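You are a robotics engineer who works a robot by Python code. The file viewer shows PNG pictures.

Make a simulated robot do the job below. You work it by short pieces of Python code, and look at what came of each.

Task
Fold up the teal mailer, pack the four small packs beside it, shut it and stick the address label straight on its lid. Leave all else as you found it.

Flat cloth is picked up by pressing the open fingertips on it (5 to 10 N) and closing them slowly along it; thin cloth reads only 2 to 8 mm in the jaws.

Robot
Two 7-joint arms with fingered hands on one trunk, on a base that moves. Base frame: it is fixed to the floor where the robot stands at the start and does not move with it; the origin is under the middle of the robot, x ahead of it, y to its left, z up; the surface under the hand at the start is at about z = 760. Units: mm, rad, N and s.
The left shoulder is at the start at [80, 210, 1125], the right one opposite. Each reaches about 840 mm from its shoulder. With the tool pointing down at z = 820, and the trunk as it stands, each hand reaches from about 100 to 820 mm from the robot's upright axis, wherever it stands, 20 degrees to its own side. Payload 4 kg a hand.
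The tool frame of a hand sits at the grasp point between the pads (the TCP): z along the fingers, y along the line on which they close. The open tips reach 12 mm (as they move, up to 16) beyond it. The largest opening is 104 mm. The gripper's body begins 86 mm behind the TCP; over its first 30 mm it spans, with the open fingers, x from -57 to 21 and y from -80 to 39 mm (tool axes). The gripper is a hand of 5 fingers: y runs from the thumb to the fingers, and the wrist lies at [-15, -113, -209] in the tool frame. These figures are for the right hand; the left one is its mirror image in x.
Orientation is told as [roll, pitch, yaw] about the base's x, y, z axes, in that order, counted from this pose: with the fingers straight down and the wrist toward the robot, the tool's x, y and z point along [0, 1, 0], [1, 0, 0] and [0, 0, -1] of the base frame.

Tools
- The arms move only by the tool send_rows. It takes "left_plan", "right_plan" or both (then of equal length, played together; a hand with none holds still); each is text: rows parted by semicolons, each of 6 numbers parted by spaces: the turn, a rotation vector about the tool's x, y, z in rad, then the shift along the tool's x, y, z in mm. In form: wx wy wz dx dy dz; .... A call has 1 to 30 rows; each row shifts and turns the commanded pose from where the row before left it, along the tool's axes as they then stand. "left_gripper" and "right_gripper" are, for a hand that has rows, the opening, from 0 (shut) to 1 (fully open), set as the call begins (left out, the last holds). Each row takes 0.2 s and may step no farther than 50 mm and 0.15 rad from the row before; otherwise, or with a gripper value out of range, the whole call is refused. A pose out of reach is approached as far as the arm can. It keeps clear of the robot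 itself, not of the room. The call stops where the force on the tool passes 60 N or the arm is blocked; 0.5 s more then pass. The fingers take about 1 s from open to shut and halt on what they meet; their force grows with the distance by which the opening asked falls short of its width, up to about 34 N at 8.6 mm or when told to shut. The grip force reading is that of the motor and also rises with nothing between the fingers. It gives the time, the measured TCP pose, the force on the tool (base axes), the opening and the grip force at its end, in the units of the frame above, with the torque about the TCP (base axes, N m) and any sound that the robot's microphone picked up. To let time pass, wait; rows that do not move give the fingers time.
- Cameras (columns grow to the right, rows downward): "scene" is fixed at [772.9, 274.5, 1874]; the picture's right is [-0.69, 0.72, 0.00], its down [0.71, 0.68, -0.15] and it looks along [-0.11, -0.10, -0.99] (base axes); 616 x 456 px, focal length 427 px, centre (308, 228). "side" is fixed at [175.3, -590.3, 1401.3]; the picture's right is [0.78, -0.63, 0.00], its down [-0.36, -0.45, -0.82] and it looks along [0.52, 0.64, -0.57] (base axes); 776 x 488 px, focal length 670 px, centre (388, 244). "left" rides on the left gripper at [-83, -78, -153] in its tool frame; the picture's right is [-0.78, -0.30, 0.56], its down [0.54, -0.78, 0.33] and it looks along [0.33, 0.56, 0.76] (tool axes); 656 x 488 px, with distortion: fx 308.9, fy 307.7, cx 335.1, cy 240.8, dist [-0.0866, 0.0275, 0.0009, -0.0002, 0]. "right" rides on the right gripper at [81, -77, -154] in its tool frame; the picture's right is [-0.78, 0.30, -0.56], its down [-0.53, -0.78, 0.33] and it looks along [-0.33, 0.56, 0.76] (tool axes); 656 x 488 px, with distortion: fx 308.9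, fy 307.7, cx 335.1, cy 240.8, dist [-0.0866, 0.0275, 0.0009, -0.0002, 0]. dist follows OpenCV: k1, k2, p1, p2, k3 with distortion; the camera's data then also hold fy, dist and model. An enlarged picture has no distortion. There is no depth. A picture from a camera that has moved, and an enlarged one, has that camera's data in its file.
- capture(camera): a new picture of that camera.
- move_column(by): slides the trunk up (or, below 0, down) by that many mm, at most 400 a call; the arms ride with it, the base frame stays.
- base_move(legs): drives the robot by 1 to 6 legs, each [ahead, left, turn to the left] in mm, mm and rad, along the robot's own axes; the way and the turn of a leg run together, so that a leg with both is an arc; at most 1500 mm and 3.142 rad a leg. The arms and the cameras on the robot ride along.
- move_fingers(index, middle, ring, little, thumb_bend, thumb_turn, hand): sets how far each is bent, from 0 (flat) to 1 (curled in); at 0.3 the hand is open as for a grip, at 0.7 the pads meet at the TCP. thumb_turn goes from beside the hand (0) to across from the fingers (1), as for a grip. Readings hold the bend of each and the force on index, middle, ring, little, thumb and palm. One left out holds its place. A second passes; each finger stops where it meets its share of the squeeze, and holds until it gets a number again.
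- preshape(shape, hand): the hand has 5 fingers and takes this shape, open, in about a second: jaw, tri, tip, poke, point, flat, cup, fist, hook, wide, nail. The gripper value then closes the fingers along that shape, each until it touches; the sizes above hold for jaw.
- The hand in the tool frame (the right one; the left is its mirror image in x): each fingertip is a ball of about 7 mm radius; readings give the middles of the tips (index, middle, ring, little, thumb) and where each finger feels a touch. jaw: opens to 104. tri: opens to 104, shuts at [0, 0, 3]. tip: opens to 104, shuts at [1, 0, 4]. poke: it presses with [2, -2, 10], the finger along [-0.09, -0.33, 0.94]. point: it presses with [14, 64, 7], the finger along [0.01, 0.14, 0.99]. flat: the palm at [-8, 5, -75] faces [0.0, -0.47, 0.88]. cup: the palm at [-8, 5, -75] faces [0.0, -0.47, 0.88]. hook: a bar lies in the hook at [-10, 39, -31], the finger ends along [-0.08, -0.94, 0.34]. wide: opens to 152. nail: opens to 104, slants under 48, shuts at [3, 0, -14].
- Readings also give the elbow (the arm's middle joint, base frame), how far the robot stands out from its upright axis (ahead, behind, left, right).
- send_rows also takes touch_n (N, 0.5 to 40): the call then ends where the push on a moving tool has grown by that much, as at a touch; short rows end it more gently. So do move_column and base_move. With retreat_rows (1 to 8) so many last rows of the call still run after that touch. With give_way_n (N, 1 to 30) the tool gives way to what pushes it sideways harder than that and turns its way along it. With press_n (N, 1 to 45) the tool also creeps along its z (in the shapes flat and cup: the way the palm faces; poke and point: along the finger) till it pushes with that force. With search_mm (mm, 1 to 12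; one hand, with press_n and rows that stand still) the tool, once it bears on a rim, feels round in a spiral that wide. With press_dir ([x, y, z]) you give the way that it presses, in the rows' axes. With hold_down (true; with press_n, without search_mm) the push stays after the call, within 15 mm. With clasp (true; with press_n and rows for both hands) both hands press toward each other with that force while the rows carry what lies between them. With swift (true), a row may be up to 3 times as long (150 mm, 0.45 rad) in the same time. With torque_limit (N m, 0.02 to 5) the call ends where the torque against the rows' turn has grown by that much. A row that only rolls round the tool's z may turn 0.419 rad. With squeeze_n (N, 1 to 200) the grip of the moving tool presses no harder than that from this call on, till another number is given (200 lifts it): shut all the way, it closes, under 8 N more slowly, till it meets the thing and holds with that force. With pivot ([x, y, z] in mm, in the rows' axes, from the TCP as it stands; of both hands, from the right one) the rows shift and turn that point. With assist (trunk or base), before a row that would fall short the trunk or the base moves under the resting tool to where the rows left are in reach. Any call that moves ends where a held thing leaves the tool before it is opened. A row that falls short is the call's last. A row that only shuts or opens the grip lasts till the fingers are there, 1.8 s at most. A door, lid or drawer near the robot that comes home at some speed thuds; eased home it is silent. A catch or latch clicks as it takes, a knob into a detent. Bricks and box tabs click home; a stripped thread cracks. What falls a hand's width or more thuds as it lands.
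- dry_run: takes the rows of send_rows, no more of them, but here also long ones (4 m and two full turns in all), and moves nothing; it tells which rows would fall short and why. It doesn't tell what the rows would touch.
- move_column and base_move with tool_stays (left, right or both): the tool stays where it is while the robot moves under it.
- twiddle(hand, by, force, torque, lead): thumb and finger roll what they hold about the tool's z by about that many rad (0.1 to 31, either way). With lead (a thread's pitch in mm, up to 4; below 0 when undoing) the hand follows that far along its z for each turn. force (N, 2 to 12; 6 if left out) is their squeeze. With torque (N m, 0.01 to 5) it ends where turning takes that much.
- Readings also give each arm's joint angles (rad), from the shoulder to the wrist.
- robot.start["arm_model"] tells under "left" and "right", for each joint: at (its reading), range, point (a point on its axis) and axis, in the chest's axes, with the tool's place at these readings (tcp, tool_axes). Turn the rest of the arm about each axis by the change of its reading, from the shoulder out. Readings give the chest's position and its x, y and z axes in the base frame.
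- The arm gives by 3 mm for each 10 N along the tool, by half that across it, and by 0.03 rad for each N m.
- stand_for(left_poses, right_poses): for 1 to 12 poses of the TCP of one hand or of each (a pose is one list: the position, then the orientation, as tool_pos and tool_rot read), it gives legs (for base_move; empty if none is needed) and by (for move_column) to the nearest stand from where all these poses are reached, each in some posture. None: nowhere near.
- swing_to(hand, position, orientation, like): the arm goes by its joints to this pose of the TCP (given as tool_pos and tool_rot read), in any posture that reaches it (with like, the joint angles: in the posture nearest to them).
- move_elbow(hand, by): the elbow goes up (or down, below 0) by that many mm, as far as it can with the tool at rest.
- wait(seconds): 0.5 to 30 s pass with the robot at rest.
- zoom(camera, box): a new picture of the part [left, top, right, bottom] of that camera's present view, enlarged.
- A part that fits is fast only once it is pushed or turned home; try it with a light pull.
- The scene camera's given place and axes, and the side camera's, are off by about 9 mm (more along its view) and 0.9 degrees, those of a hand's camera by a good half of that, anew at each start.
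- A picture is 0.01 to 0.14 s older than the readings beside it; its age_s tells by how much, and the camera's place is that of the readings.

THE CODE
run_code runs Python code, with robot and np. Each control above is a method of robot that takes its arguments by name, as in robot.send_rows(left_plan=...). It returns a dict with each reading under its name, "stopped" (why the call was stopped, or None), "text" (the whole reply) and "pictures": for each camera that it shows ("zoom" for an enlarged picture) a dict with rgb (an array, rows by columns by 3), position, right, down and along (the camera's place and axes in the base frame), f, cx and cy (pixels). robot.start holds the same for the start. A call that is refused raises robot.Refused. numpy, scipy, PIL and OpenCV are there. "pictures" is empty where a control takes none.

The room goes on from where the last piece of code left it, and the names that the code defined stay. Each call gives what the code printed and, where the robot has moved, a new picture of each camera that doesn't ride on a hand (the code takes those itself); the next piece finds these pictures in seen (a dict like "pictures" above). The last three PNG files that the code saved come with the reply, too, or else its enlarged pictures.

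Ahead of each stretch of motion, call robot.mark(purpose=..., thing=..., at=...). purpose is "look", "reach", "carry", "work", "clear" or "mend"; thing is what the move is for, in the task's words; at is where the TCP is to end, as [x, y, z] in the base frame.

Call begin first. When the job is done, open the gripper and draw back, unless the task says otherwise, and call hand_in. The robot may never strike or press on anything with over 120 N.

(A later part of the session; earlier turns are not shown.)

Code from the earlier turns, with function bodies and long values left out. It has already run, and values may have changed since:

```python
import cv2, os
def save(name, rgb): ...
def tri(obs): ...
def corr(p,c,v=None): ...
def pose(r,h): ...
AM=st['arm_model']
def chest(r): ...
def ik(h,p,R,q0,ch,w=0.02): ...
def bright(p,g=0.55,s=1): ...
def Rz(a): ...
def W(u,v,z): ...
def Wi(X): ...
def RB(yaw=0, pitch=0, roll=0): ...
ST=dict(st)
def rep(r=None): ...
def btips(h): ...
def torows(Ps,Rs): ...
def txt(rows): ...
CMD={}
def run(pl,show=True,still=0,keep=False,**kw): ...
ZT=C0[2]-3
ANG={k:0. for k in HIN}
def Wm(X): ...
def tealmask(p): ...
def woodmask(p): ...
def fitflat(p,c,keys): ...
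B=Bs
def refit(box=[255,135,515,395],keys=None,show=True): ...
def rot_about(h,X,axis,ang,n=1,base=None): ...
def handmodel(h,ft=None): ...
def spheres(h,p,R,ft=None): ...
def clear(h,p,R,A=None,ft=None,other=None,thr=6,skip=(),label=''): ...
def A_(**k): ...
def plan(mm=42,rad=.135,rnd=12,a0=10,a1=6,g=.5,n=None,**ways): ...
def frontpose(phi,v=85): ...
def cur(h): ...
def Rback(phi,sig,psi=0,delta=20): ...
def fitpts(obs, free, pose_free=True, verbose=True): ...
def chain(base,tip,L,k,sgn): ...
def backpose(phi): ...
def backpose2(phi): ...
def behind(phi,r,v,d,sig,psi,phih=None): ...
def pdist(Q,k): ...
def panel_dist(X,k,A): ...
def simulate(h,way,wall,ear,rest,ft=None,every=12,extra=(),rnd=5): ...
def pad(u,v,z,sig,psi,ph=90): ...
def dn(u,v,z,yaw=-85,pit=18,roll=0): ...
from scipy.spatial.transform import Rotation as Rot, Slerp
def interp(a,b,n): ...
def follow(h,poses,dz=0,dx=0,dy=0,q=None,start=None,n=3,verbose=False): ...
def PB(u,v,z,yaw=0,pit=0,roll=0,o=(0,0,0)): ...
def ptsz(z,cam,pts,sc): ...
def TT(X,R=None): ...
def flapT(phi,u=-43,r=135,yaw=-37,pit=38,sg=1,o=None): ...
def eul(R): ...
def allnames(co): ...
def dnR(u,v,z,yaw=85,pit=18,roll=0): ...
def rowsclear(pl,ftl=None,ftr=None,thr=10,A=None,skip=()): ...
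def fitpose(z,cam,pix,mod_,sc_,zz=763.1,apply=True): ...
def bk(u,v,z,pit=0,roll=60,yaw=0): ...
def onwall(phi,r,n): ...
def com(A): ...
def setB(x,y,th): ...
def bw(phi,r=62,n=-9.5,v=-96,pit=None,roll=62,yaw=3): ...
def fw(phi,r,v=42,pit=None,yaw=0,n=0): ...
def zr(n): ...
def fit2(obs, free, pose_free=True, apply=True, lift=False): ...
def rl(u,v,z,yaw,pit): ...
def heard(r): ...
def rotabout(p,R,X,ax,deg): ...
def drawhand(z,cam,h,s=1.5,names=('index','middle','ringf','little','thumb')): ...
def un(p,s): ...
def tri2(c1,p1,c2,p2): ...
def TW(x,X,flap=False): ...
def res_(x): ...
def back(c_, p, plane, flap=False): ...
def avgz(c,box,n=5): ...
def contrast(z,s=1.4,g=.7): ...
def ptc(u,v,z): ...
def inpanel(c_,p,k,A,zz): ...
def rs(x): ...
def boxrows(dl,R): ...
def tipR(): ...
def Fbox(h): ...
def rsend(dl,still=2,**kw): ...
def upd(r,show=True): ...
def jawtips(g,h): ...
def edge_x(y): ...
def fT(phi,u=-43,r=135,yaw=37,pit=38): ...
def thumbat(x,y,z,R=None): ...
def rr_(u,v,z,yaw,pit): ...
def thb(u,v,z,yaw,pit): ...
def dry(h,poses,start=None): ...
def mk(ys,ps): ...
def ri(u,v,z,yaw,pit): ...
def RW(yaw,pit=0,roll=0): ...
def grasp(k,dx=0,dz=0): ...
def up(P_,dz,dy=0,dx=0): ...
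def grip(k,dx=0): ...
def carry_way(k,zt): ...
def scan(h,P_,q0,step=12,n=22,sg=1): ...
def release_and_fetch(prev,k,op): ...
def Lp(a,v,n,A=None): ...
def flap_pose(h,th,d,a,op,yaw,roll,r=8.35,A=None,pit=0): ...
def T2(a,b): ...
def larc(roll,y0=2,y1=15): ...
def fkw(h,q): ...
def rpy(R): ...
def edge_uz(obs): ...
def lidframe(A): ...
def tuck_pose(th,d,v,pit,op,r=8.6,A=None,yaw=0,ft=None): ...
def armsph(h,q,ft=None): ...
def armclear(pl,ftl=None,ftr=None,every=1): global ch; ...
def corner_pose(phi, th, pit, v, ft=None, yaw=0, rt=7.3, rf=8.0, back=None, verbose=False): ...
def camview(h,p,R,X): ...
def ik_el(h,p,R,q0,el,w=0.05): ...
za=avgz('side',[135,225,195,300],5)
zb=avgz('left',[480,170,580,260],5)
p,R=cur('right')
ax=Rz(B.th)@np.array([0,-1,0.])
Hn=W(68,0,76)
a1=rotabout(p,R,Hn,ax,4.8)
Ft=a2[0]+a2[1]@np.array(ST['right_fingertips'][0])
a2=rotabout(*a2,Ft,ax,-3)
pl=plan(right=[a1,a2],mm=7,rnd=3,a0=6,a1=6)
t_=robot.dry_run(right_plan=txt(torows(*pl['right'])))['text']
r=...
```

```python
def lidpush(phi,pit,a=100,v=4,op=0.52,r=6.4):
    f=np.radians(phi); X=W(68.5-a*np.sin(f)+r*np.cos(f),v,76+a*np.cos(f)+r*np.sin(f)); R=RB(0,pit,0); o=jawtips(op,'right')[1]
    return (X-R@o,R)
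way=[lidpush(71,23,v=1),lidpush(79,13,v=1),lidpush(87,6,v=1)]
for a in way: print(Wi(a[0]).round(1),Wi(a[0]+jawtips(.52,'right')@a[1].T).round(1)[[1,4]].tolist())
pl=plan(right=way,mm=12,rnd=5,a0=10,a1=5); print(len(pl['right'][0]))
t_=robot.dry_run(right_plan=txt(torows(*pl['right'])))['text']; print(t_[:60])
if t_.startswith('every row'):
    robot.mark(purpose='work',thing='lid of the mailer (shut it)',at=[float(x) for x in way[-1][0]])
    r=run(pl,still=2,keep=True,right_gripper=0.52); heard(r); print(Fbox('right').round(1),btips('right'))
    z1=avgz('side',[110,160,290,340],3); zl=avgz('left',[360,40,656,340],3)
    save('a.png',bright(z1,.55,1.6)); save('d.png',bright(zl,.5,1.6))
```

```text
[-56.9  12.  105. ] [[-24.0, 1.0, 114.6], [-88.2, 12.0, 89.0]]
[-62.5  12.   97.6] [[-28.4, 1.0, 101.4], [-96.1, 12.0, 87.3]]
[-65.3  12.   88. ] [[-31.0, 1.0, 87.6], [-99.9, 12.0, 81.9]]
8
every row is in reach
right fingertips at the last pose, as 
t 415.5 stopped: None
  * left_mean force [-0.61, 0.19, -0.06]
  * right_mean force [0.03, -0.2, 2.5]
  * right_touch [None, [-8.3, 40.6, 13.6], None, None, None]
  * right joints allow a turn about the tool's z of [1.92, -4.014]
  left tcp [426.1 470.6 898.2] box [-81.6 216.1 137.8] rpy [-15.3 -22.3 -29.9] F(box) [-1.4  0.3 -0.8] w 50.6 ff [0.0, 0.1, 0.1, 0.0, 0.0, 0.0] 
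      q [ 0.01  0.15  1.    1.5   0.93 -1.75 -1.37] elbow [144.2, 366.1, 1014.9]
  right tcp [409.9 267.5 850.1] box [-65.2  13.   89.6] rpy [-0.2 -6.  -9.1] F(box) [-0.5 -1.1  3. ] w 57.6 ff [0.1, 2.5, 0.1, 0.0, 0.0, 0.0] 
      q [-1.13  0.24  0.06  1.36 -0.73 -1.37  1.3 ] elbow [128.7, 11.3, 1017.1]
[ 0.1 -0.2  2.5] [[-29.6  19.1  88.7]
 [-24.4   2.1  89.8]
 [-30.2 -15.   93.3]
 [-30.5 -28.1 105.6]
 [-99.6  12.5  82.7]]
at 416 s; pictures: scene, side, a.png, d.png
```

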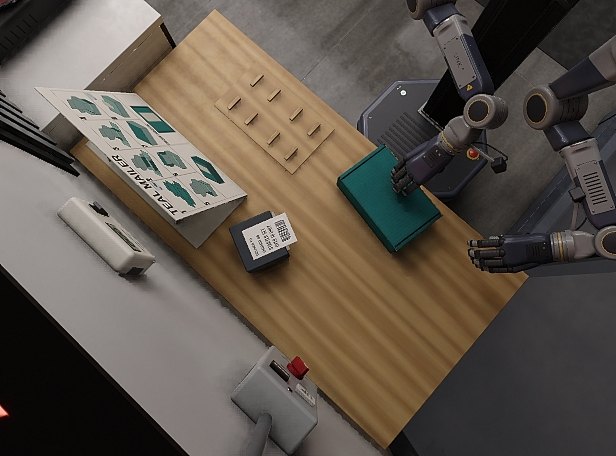

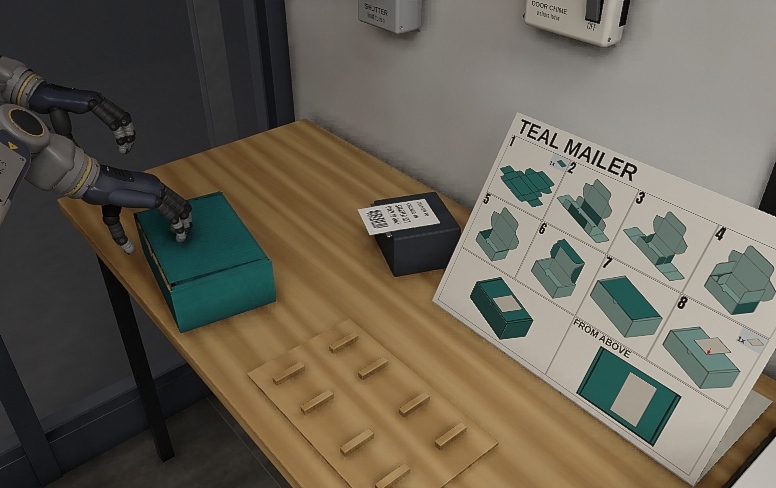

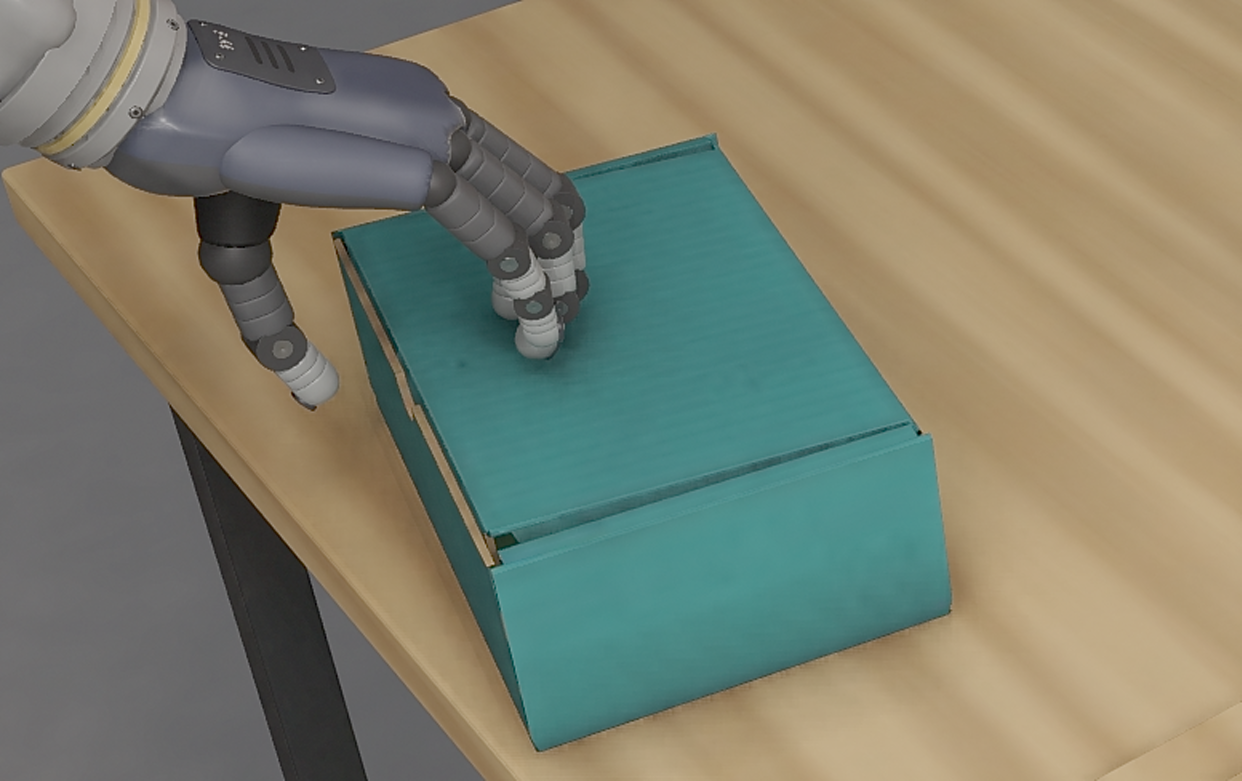

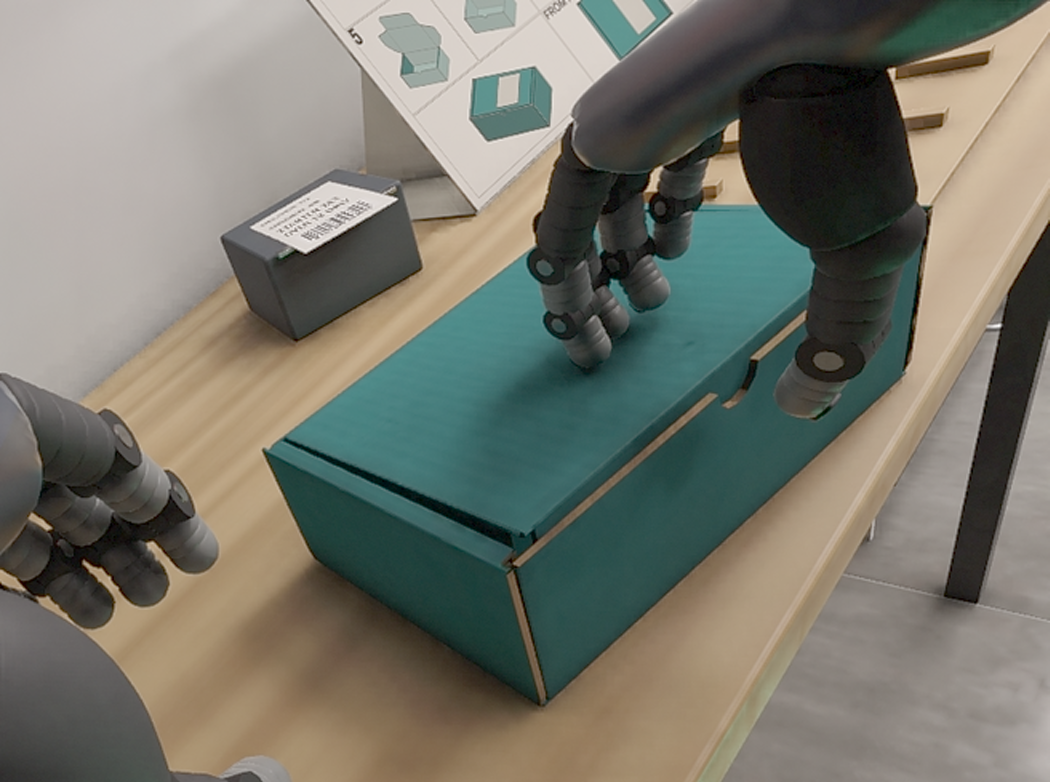

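```python
R=pose(ST,'right')[1]
robot.mark(purpose='work',thing='lid of the mailer (press it home)',at=[float(x) for x in np.array(ST['right_tool_pos'])-[0,0,7]])
r=robot.send_rows(right_plan=zr(7),press_n=8,press_dir=[float(x) for x in R.T@np.array([0,0,-1.])]); CMD.clear(); upd(r,False); heard(r); rep(r); print(btips('right'))
z1=avgz('side',[110,160,290,340],3); zl=avgz('left',[360,40,656,340],3)
save('a.png',bright(z1,.55,1.6)); save('d.png',bright(zl,.5,1.6))
```

```text
t 417.4 stopped: None
  * left_mean force [0.04, 0.02, 0.08]
  * right_mean force [0.54, -0.19, 3.53]
  * right_touch [[9.6, 37.2, 12.1], [-8.7, 37.4, 11.5], None, None, None]
  * right joints allow a turn about the tool's z of [1.92, -4.014]
  left tcp [425.8 470.5 898.3] box [-81.9 216.  137.8] rpy [-15.2 -22.4 -29.9] F(box) [ 0.7 -1.3  0.5] w 50.6 ff [0.1, 0.0, 0.1, 0.1, 0.0, 0.1] 
      q [ 0.01  0.15  1.    1.5   0.93 -1.75 -1.37] elbow [144.2, 366.1, 1014.9]
  right tcp [410.7 265.5 842. ] box [-64.1  11.2  81.5] rpy [ 0.  -6.4 -9. ] F(box) [ 0.2 -0.3  6.2] w 56.7 ff [4.5, 1.9, 0.1, 0.0, 0.1, 0.0] 
      q [-1.13  0.24  0.05  1.34 -0.74 -1.34  1.32] elbow [129.3, 7.3, 1015.8]
[[-28.5  17.4  80.9]
 [-25.5   0.7  81. ]
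 [-29.1 -16.8  85.3]
 [-29.4 -29.9  97.6]
 [-98.5  10.6  74.4]]
at 417 s; pictures: scene, side, a.png, d.png
```

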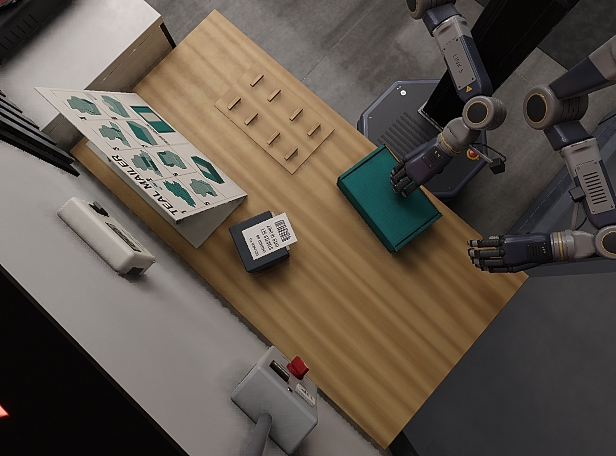

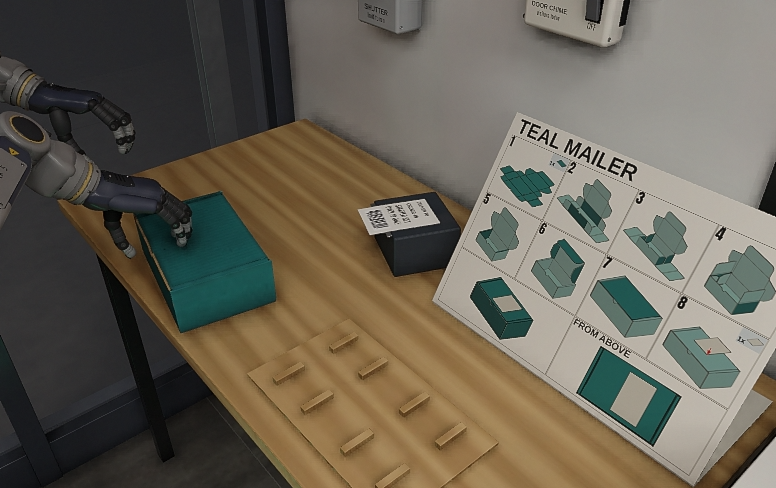

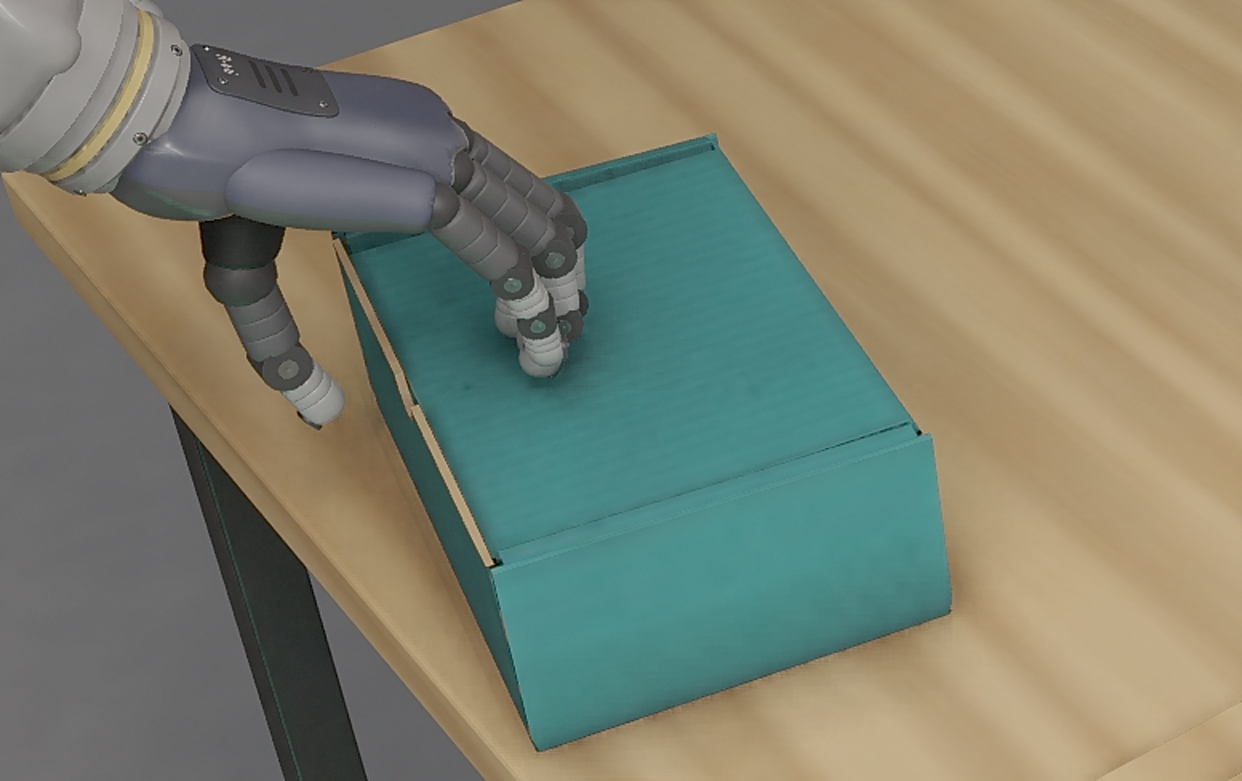

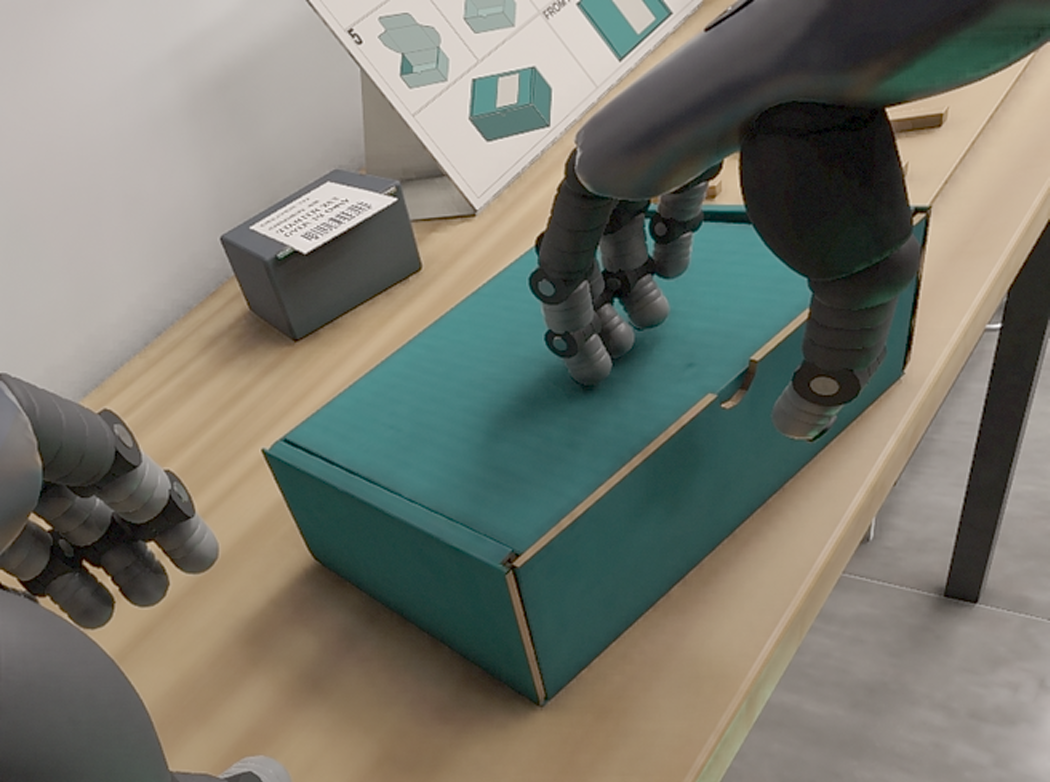

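```python
za=avgz('side',[350,185,470,285],6); zb=avgz('scene',[222,200,302,280],6); zc=avgz('side',[450,250,720,480],4)
save('a.png',bright(za,.7,1.6)); save('b.png',bright(zb,.7,1.6)); save('c.png',bright(zc,.8,1.6))
```

```text
at 417 s; pictures: a.png, b.png, c.png
```

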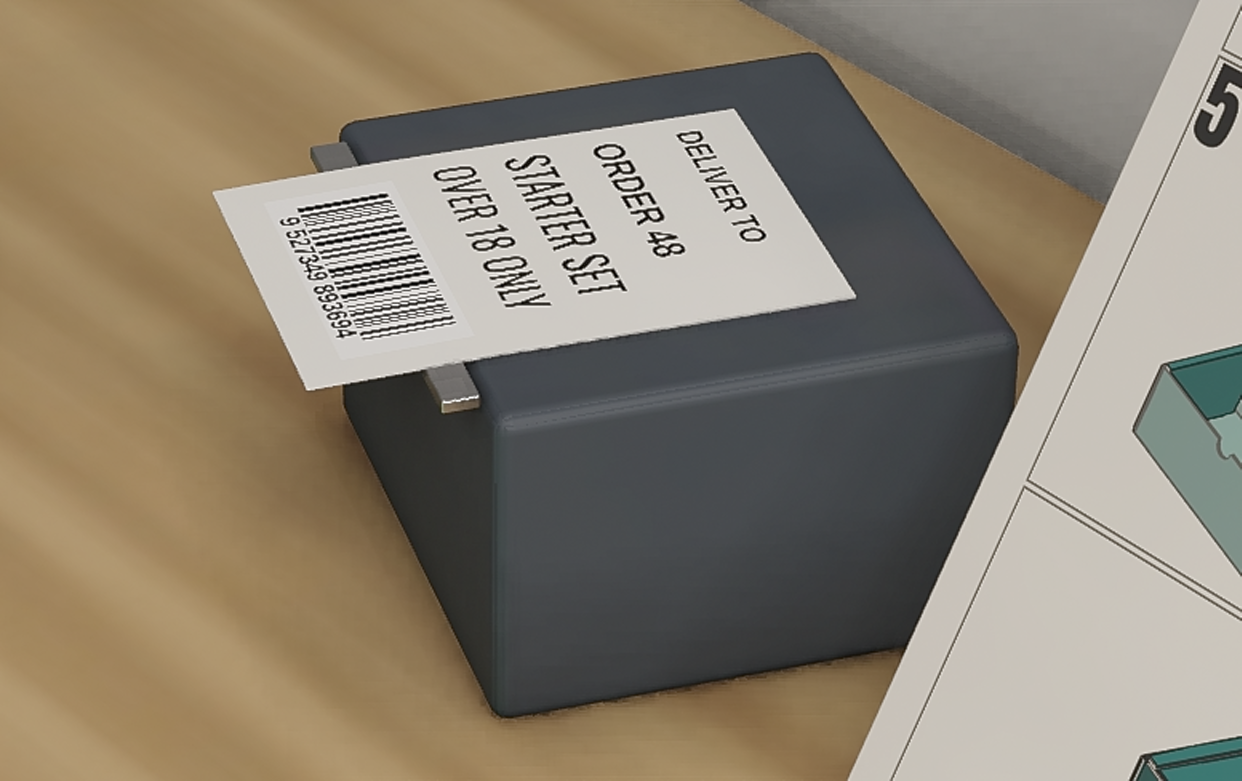

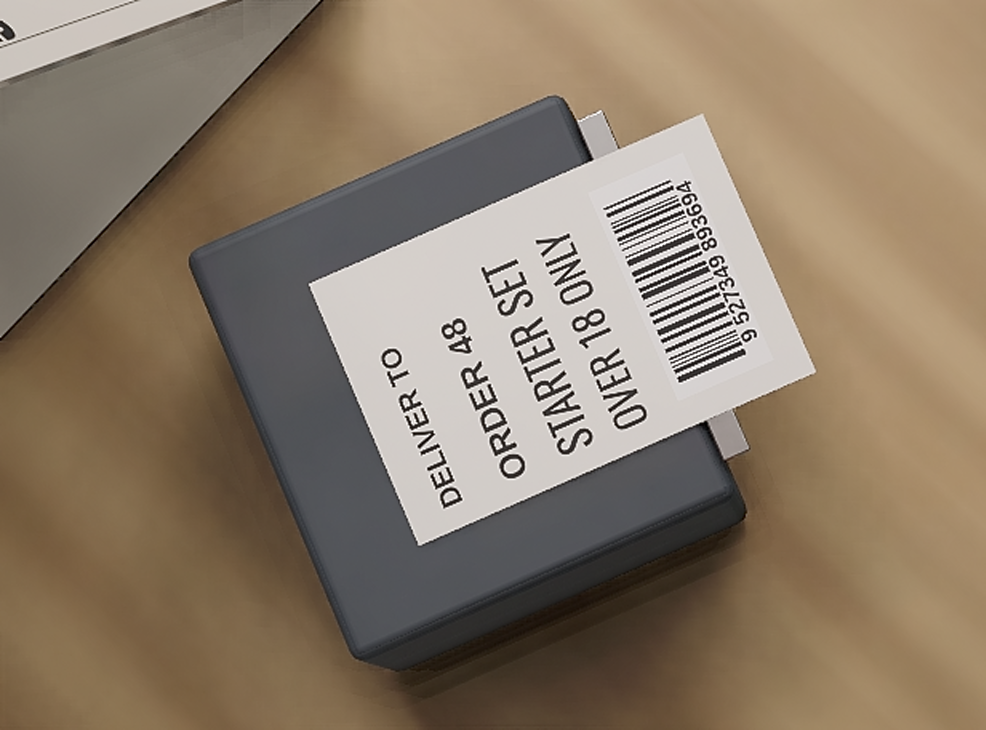

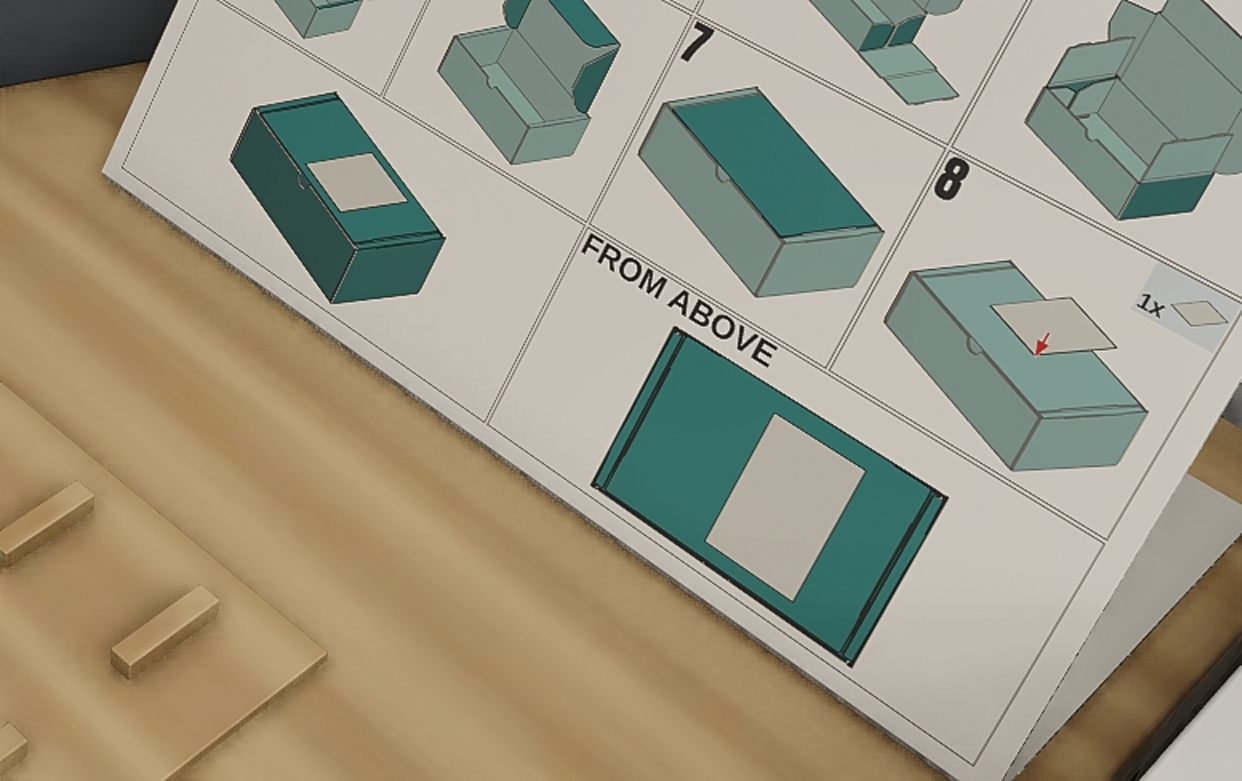

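```python
Hc=cv2.getPerspectiveTransform(np.float32([(676,327),(947,497),(851,667),(591,485)]),np.float32([(73,113.8),(73,-113.8),(-73,-113.8),(-73,113.8)]))
Lc=cv2.perspectiveTransform(np.float32([[(774,413),(866,470),(794,601),(705,541)]]),Hc)[0]; print(Lc.round(1),Lc.mean(0).round(1))
ca=corr(za,'side'); cb=corr(zb,'scene'); LP={}
for nm,a,b in [('FL',(213,191),(815,372)),('FR',(307,391),(702,114)),('BR',(856,296),(309,284)),('BL',(734,108),(419,546)),('barR',(442,403),(600,111)),('barL',(311,147),(747,448)),('barR_in',(478,398),(579,121))]:
    X,res=tri([(ca,un(a,1.6)),(cb,un(b,1.6))]); LP[nm]=X; print(nm,X.round(1),np.round(res,1).tolist())
nearc=(LP['FL']+LP['FR'])/2; farc=(LP['BL']+LP['BR'])/2; dl=farc-nearc; print(np.linalg.norm(dl),np.degrees(np.arctan2(dl[1],dl[0])),np.linalg.norm(LP['FL']-LP['FR'])); dl/=np.linalg.norm(dl)
print('bar from near edge',[(LP[k]-nearc)@dl for k in ('barR','barL','barR_in')])
zc2=avgz('side',[570,350,680,460],6); save('c.png',bright(zc2,.8,1.6))
```

```text
[[ 56.8  18.3]
 [ 57.7 -57.8]
 [-56.4 -58.4]
 [-57.4  17.5]] [  0.2 -20.1]
FL [708.1 157.9 836.5] [[0.2, -0.0], [0.1, -0.0]]
FR [679.1  87.6 835.7] [[0.3, -0.0], [0.2, -0.0]]
BR [784.6  44.4 837.3] [[0.1, -0.0], [0.1, -0.0]]
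BL [813.6 114.8 837.5] [[0.1, -0.0], [0.1, -0.0]]
barR [697.2  67.5 835.9] [[1.2, -0.1], [0.9, -0.1]]
barL [734.9 159.2 836.5] [[0.9, -0.1], [0.7, -0.1]]
barR_in [703.5  64.9 835.7] [[-0.6, 0.0], [-0.4, 0.1]]
113.98350816374733 -22.249414447790304 76.09703432146816
bar from near edge [np.float64(24.290416623269927), np.float64(24.427991129363864), np.float64(31.04957039558992)]
at 417 s; pictures: c.png
```

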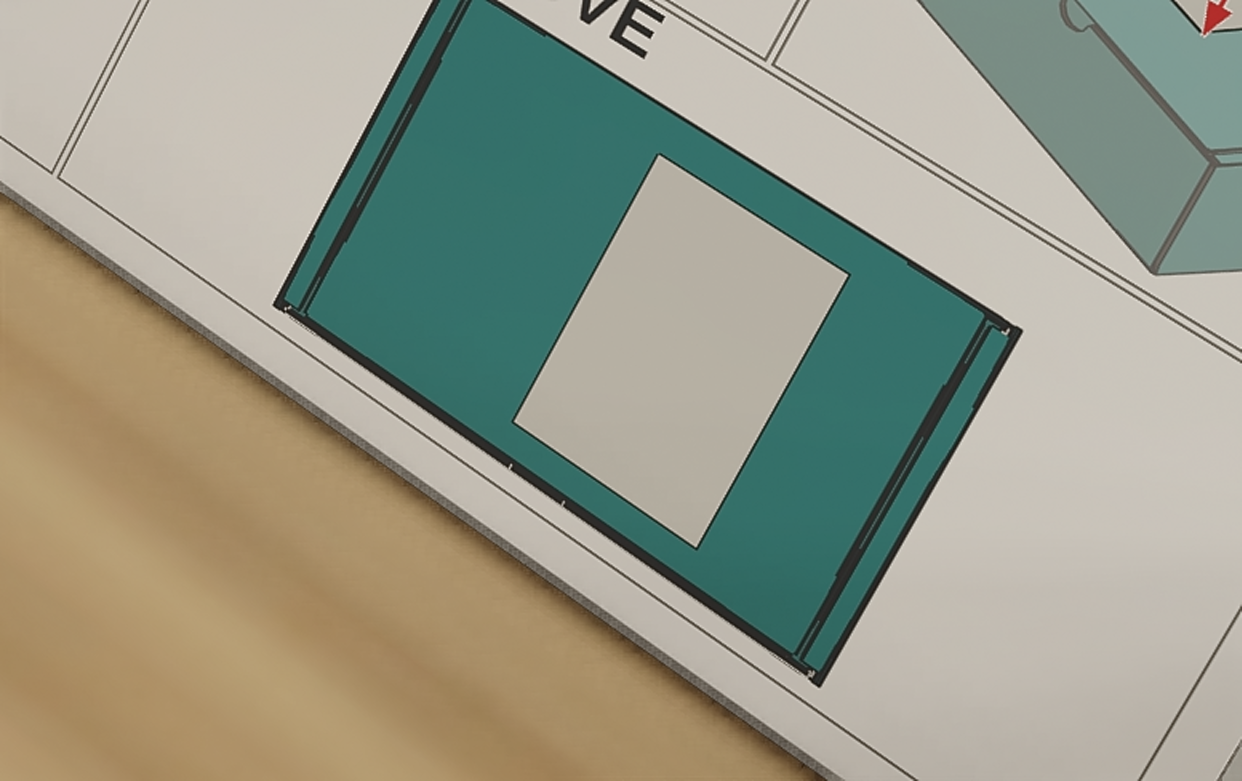

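```python
ANG.update(back=91.5,lid=90,tuck=90,dL=100,dR=89)
def RU(head,down,spin=180):
    # tool z points along heading 'head' (deg, world), 'down' deg below horizontal; spin 0 = palm down, 90 = handshake, 180 = palm up
    return RW(head,90-down,0)@Rot.from_euler('z',np.radians(spin)).as_matrix()
dl=np.array([np.cos(np.radians(-22.25)),np.sin(np.radians(-22.25)),0]); wl=np.array([-dl[1],dl[0],0])
ch=chest(ST)
for head,down in ((-22,10),(-12,12),(-5,15),(-12,20)):
    G=nearc+11*dl; G[2]=836.3; Rg=RU(head,down); pre=(G-32*dl+[0,0,3],Rg)
    wayU=[PB(-60,0,130,0,15,0),(np.array([500,205,930.]),RU(head,50,60)),(np.array([600,165,905.]),RU(head,28,135)),(pre[0]+[-8,3,22],RU(head,down+4,176)),pre,(G,Rg)]
    for dz in (0,-70):
        o,q=follow('right',wayU,dz=dz,n=5); print(head,down,dz,[(e,j,float(m)) for e,y,j,m in o],q.round(2))
    clear('right',*pre,ft=jawtips(.25,'right'),thr=25,label='pre'); clear('right',G,Rg,ft=jawtips(.25,'right'),thr=25,label='grasp')
```

```text
-22 10 0 [(0, 6, 0.59), (0, 6, 0.16), (82, 7, 0.0), (84, 7, 0.0), (1, 3, 0.32), (0, 4, 0.2)] [-0.64  1.03  2.03  0.23  0.25  0.59  1.53]
-22 10 -70 [(0, 6, 0.44), (0, 6, 0.09), (67, 7, 0.0), (72, 7, 0.0), (51, 3, 0.07), (0, 3, 0.26)] [-0.79  1.29  2.3   0.65  0.11  0.45  1.4 ]
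pre hands 186 (wrist-index) {'index/DISP': 14, 'index_tip/DISP': 8, 'middle/DISP': 13, 'middle_tip/DISP': 8, 'ringf/DISP': 18, 'ringf_tip/DISP': 12, 'thumb/DISP': 19, 'thumb_tip/DISP': 12}
grasp hands 205 (wrist-index) {'index/DISP': -14, 'index_tip/DISP': -12, 'middle/DISP': -14, 'middle_tip/DISP': -12, 'ringf/DISP': -12, 'ringf_tip/DISP': -12, 'little/DISP': 0, 'little_tip/DISP': -5, 'thumb/DISP': 7, 'thumb_tip/DISP': 4}
-12 12 0 [(0, 6, 0.59), (0, 6, 0.26), (53, 7, 0.0), (54, 7, 0.0), (31, 7, 0.0), (33, 7, 0.0)] [-0.73  1.15  2.28  0.7  -1.57 -0.06  3.  ]
-12 12 -70 [(0, 6, 0.44), (0, 6, 0.18), (36, 7, 0.0), (41, 7, 0.0), (24, 7, 0.0), (23, 7, 0.0)] [-0.84  1.32  2.23  0.93 -1.57 -0.16  3.  ]
pre hands 216 (wrist-index) {'index/DISP': 14, 'index_tip/DISP': 8, 'middle/DISP': 16, 'middle_tip/DISP': 11, 'ringf/DISP': 23, 'ringf_tip/DISP': 17, 'thumb/DISP': 18, 'thumb_tip/DISP': 11}
grasp hands 233 (wrist-index) {'index/DISP': -14, 'index_tip/DISP': -12, 'middle/DISP': -12, 'middle_tip/DISP': -12, 'ringf/DISP': -9, 'ringf_tip/DISP': -12, 'little/DISP': 7, 'little_tip/DISP': 2, 'thumb/DISP': 7, 'thumb_tip/DISP': 4}
-5 15 0 [(0, 6, 0.59), (0, 6, 0.33), (33, 7, 0.0), (33, 7, 0.0), (13, 7, 0.0), (16, 7, 0.0)] [-0.73  1.14  2.17  0.69 -1.57 -0.19  3.  ]
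-5 15 -70 [(0, 6, 0.44), (0, 6, 0.26), (15, 7, 0.0), (19, 7, 0.0), (6, 7, 0.0), (5, 7, 0.0)] [-0.85  1.29  2.13  0.91 -1.56 -0.3   3.  ]
pre hands 240 (wrist-index) {'index/DISP': 14, 'index_tip/DISP': 8, 'middle/DISP': 18, 'middle_tip/DISP': 13, 'ringf_tip/DISP': 22, 'thumb/DISP': 18, 'thumb_tip/DISP': 10}
grasp hands 257 (wrist-index) {'index/DISP': -14, 'index_tip/DISP': -12, 'middle/DISP': -12, 'middle_tip/DISP': -12, 'ringf/DISP': -5, 'ringf_tip/DISP': -10, 'little/DISP': 12, 'little_tip/DISP': 7, 'thumb/DISP': 7, 'thumb_tip/DISP': 4}
-12 20 0 [(0, 6, 0.59), (0, 6, 0.26), (53, 7, 0.0), (54, 7, 0.0), (34, 7, 0.0), (37, 7, 0.0)] [-0.7   1.18  2.23  0.7  -1.57 -0.25  3.  ]
-12 20 -70 [(0, 6, 0.44), (0, 6, 0.18), (36, 7, 0.0), (40, 7, 0.0), (28, 7, 0.0), (28, 7, 0.0)] [-0.81  1.34  2.17  0.91 -1.57 -0.36  3.  ]
pre hands 231 (wrist-index) {'index/DISP': 17, 'index_tip/DISP': 11, 'middle/DISP': 19, 'middle_tip/DISP': 13, 'ringf_tip/DISP': 20, 'thumb/DISP': 16, 'thumb_tip/DISP': 9}
grasp hands 250 (wrist-index) {'index/DISP': -12, 'index_tip/DISP': -12, 'middle/DISP': -12, 'middle_tip/DISP': -12, 'ringf/DISP': -6, 'ringf_tip/DISP': -12, 'little/DISP': 10, 'little_tip/DISP': 4, 'thumb/DISP': 7, 'thumb_tip/DISP': 3}
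at 417 s; pictures: none, as the robot has not moved
```

```python
def boxdist(X):
    Y=Wi(X); d=np.abs(Y-[0,0,39.5])-[73.5,114.5,39.5]; return np.linalg.norm(np.maximum(d,0),axis=1)+np.minimum(d.max(1),0)
def dispdist(X):
    Y=np.c_[(X-nearc)@dl,(X-nearc)@wl,X[:,2]]; d=np.abs(Y-[31+55.5,0,798.5])-[55.5,62,38.5]; return np.linalg.norm(np.maximum(d,0),axis=1)+np.minimum(d.max(1),0)
def envclear(h,p,R,ft,skiptips=False):
    X,rr,N=spheres(h,p,R,ft); out={}
    ex=361+.028*(640-X[:,1]); tz=np.where((X[:,1]<25)&(X[:,0]>410)&(X[:,0]<600),776,ZT)
    for k,d in (('box',boxdist(X)),('table',np.hypot(np.maximum(0,ex-X[:,0]),np.maximum(0,X[:,2]-tz))),('disp',dispdist(X))):
        d=d-rr; i=d.argmin(); out[k]=(round(float(d[i])),N[i])
    return out
for head in (-22,-10,0,10,20,30):
    for down in (20,28,35,42):
        G=nearc+15*dl-8*wl; G[2]=836.3; Rg=RU(head,down,0); hd=np.array([np.cos(np.radians(head)),np.sin(np.radians(head)),0])
        a=envclear('right',G,Rg,jawtips(.25,'right')); b=envclear('right',G-25*hd+[0,0,4],Rg,jawtips(.25,'right'))
        print(head,down,'grasp',a,'pre',b['box'],b['table'])
```

```text
-22 20 grasp {'box': (-93, 'wrist'), 'table': (-14, 'wrist'), 'disp': (10, 'middle_tip')} pre (-89, 'wrist') (-10, 'wrist')
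-22 28 grasp {'box': (-60, 'wrist'), 'table': (19, 'wrist'), 'disp': (8, 'middle_tip')} pre (-56, 'wrist') (23, 'wrist')
-22 35 grasp {'box': (-31, 'wrist'), 'table': (48, 'wrist'), 'disp': (6, 'middle_tip')} pre (-27, 'wrist') (52, 'wrist')
-22 42 grasp {'box': (-2, 'wrist'), 'table': (50, 'thumb_tip'), 'disp': (4, 'middle_tip')} pre (2, 'wrist') (54, 'thumb_tip')
-10 20 grasp {'box': (-62, 'wrist'), 'table': (-14, 'wrist'), 'disp': (10, 'middle_tip')} pre (-62, 'wrist') (-10, 'wrist')
-10 28 grasp {'box': (-60, 'wrist'), 'table': (19, 'wrist'), 'disp': (8, 'middle_tip')} pre (-56, 'wrist') (23, 'wrist')
-10 35 grasp {'box': (-31, 'wrist'), 'table': (48, 'wrist'), 'disp': (6, 'middle_tip')} pre (-27, 'wrist') (52, 'wrist')
-10 42 grasp {'box': (-2, 'wrist'), 'table': (50, 'thumb_tip'), 'disp': (4, 'middle_tip')} pre (2, 'wrist') (54, 'thumb_tip')
0 20 grasp {'box': (-34, 'cam'), 'table': (-14, 'wrist'), 'disp': (10, 'middle_tip')} pre (-41, 'cam') (-10, 'wrist')
0 28 grasp {'box': (-21, 'wrist'), 'table': (19, 'wrist'), 'disp': (8, 'middle_tip')} pre (-17, 'wrist') (23, 'wrist')
0 35 grasp {'box': (-13, 'wrist'), 'table': (48, 'wrist'), 'disp': (6, 'middle_tip')} pre (-8, 'wrist') (52, 'wrist')
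0 42 grasp {'box': (7, 'wrist'), 'table': (50, 'thumb_tip'), 'disp': (4, 'middle_tip')} pre (13, 'wrist') (54, 'thumb_tip')
10 20 grasp {'box': (-40, 'cam'), 'table': (-14, 'wrist'), 'disp': (9, 'middle_tip')} pre (-41, 'cam') (-10, 'wrist')
10 28 grasp {'box': (-20, 'cam'), 'table': (19, 'wrist'), 'disp': (8, 'middle_tip')} pre (-16, 'cam') (23, 'wrist')
10 35 grasp {'box': (2, 'cam'), 'table': (48, 'wrist'), 'disp': (6, 'middle_tip')} pre (6, 'cam') (52, 'wrist')
10 42 grasp {'box': (23, 'cam'), 'table': (50, 'thumb_tip'), 'disp': (4, 'middle_tip')} pre (27, 'cam') (54, 'thumb_tip')
20 20 grasp {'box': (-27, 'cam'), 'table': (-29, 'wrist'), 'disp': (9, 'middle_tip')} pre (-15, 'cam') (-25, 'wrist')
20 28 grasp {'box': (-20, 'cam'), 'table': (4, 'wrist'), 'disp': (8, 'middle_tip')} pre (-12, 'cam') (8, 'wrist')
20 35 grasp {'box': (2, 'cam'), 'table': (33, 'wrist'), 'disp': (6, 'middle_tip')} pre (7, 'cam') (37, 'wrist')
20 42 grasp {'box': (23, 'cam'), 'table': (50, 'thumb_tip'), 'disp': (4, 'middle_tip')} pre (27, 'cam') (54, 'thumb_tip')
30 20 grasp {'box': (6, 'cam'), 'table': (-29, 'wrist'), 'disp': (9, 'middle_tip')} pre (22, 'cam') (-25, 'wrist')
30 28 grasp {'box': (7, 'cam'), 'table': (4, 'wrist'), 'disp': (8, 'middle_tip')} pre (23, 'cam') (8, 'wrist')
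30 35 grasp {'box': (15, 'cam'), 'table': (33, 'wrist'), 'disp': (6, 'middle_tip')} pre (30, 'cam') (37, 'wrist')
30 42 grasp {'box': (30, 'cam'), 'table': (50, 'thumb_tip'), 'disp': (4, 'middle_tip')} pre (42, 'cam') (54, 'thumb_tip')
at 417 s; pictures: none, as the robot has not moved
```

```python
rng=np.random.default_rng(0)
def fam(h,P_,dz=0,n=40):
    cp,cR=chest(ST); c_=(cp+[0,0,dz],cR); rg=np.array(AM[h]['range']); sols=[]
    for i in range(n):
        q0=rg[:,0]+(rg[:,1]-rg[:,0])*(.1+.8*rng.random(7)); q,e,er,pts=ik(h,*P_,q0,c_,w=0.002)
        if e<1 and er<.01:
            m=np.minimum(q-rg[:,0],rg[:,1]-q).min()
            if not any(np.abs(q-s[0]).max()<.35 for s in sols): sols.append((q,m,pts[3],pts[5]))
    for q,m,el,wr in sorted(sols,key=lambda s:-s[1])[:5]: print('   ',q.round(2),round(m,2),'elbow',el.round(),'wrist',wr.round())
G=nearc+11*dl; G[2]=836.3
for h,head in (('right',-12),('left',-25)):
    print(h,'grasp'); fam(h,(G,RU(head,12)))
    print(h,'place'); fam(h,(W(-44,-20,108),RU(head+13,17)))
```

```text
right grasp
    [-0.75  0.84  1.15  0.51  1.7   0.53  0.86] 0.47 elbow [ 257.  122. 1108.] wrist [530. 171. 991.]
    [-0.65  0.76  0.65  0.51  2.08  0.64  0.92] 0.47 elbow [ 257.   88. 1085.] wrist [530. 171. 991.]
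    [-0.77  0.95  1.57  0.51  1.28  0.43  0.87] 0.47 elbow [ 269.  145. 1138.] wrist [530. 171. 991.]
    [-0.77  0.91  1.43  0.51 -1.7  -0.47 -2.29] 0.47 elbow [ 264.  138. 1127.] wrist [530. 171. 991.]
    [-0.59  0.73  0.42  0.51 -0.91 -0.68 -2.18] 0.47 elbow [ 260.   71. 1078.] wrist [530. 171. 991.]
right place
    [-0.86  0.14 -0.26  1.45 -0.54 -1.31 -1.97] 0.69 elbow [ 128.  -26. 1014.] wrist [ 258.  244. 1038.]
    [ 0.99 -0.47 -1.62  1.45 -0.91 -1.01 -2.34] 0.66 elbow [  18.   63. 1046.] wrist [ 258.  244. 1038.]
    [-0.3   0.21 -0.94  1.45 -0.43 -1.37 -1.87] 0.64 elbow [ 161.  -40. 1017.] wrist [ 258.  244. 1038.]
    [-1.22  0.14  0.15  1.45  2.56  1.29  1.13] 0.3 elbow [ 114.  -19. 1013.] wrist [ 258.  244. 1038.]
    [-0.28  1.15 -2.18  1.45 -2.6   1.31  2.24] 0.27 elbow [ 381.   22. 1200.] wrist [ 258.  244. 1038.]
left grasp
    [-0.12  0.99 -1.75  0.52  0.78 -0.36 -2.32] 0.49 elbow [ 362.  369. 1152.] wrist [533. 181. 991.]
    [-0.75  1.01  1.8   0.52 -0.81 -0.35  2.29] 0.49 elbow [ 283.  192. 1157.] wrist [533. 182. 991.]
    [-0.75  0.9   1.4   0.52 -0.61 -0.42  2.51] 0.49 elbow [ 265.  207. 1124.] wrist [533. 182. 991.]
    [-0.75  1.01  1.81  0.52  2.32  0.35 -0.85] 0.49 elbow [ 283.  192. 1158.] wrist [533. 181. 991.]
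    [-0.12  0.96 -1.63  0.52 -2.42  0.38  0.76] 0.44 elbow [ 356.  371. 1143.] wrist [533. 182. 991.]
left place
    [-1.18 -0.31  0.34  1.81 -0.32 -1.03 -2.38] 0.63 elbow [  62.  478. 1033.] wrist [ 259.  252. 1038.]
    [ 0.74  0.8  -2.31  1.81 -0.08 -1.19 -1.56] 0.25 elbow [ 265.  542. 1114.] wrist [ 259.  252. 1038.]
    [ 1.13 -0.92 -0.8   1.81 -0.19 -0.65  2.35] 0.23 elbow [  -8.  163. 1143.] wrist [ 259.  252. 1038.]
    [ 0.32 -0.42 -0.69  1.81  2.77  0.86  0.19] 0.09 elbow [ -25.  350. 1046.] wrist [ 259.  251. 1038.]
    [-0.51 -0.29 -0.15  1.81  2.79  0.97  0.55] 0.07 elbow [  20.  434. 1031.] wrist [ 259.  252. 1038.]
at 417 s; pictures: none, as the robot has not moved
```

```python
CMD.clear()
up1=PB(-58,4,150,0,12,0)
robot.mark(purpose='clear',thing='lid of the mailer',at=[float(x) for x in up1[0]])
pl=plan(right=[PB(-64,11,105,0,7,0),up1],rnd=15,a0=10,a1=22); r=run(pl); heard(r)
z1=avgz('side',[110,160,290,340],4); zl=avgz('left',[360,40,656,340],4); z2=avgz('scene',[325,130,455,265],4)
save('a.png',bright(z1,.55,1.6)); save('d.png',bright(zl,.5,1.6)); save('b.png',bright(z2,.55,1.6))
```

```text
t 418.5 stopped: None
  * right joints allow a turn about the tool's z of [2.269, -4.538]
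  left tcp [426.1 470.7 898.2] box [-81.6 216.2 137.8] rpy [-15.3 -22.5 -29.7] F(box) [-1.2  0.6  0.5] w 50.6 ff [0.0, 0.0, 0.0, 0.0, 0.0, 0.1] 
      q [ 0.01  0.15  1.    1.5   0.93 -1.75 -1.37] elbow [143.3, 365.8, 1012.8]
  right tcp [415.8 257.6 909.1] box [-57.8   4.2 148.6] rpy [  0.  -12.   -9.4] F(box) [-0.   0.2 -0.6] w 55.0 ff [0.0, 0.0, 0.1, 0.0, 0.0, 0.0] 
      q [-1.13  0.23  0.02  1.52 -0.82 -1.47  1.24] elbow [130.2, 4.8, 1015.6]
at 419 s; pictures: scene, side, a.png, d.png, b.png
```

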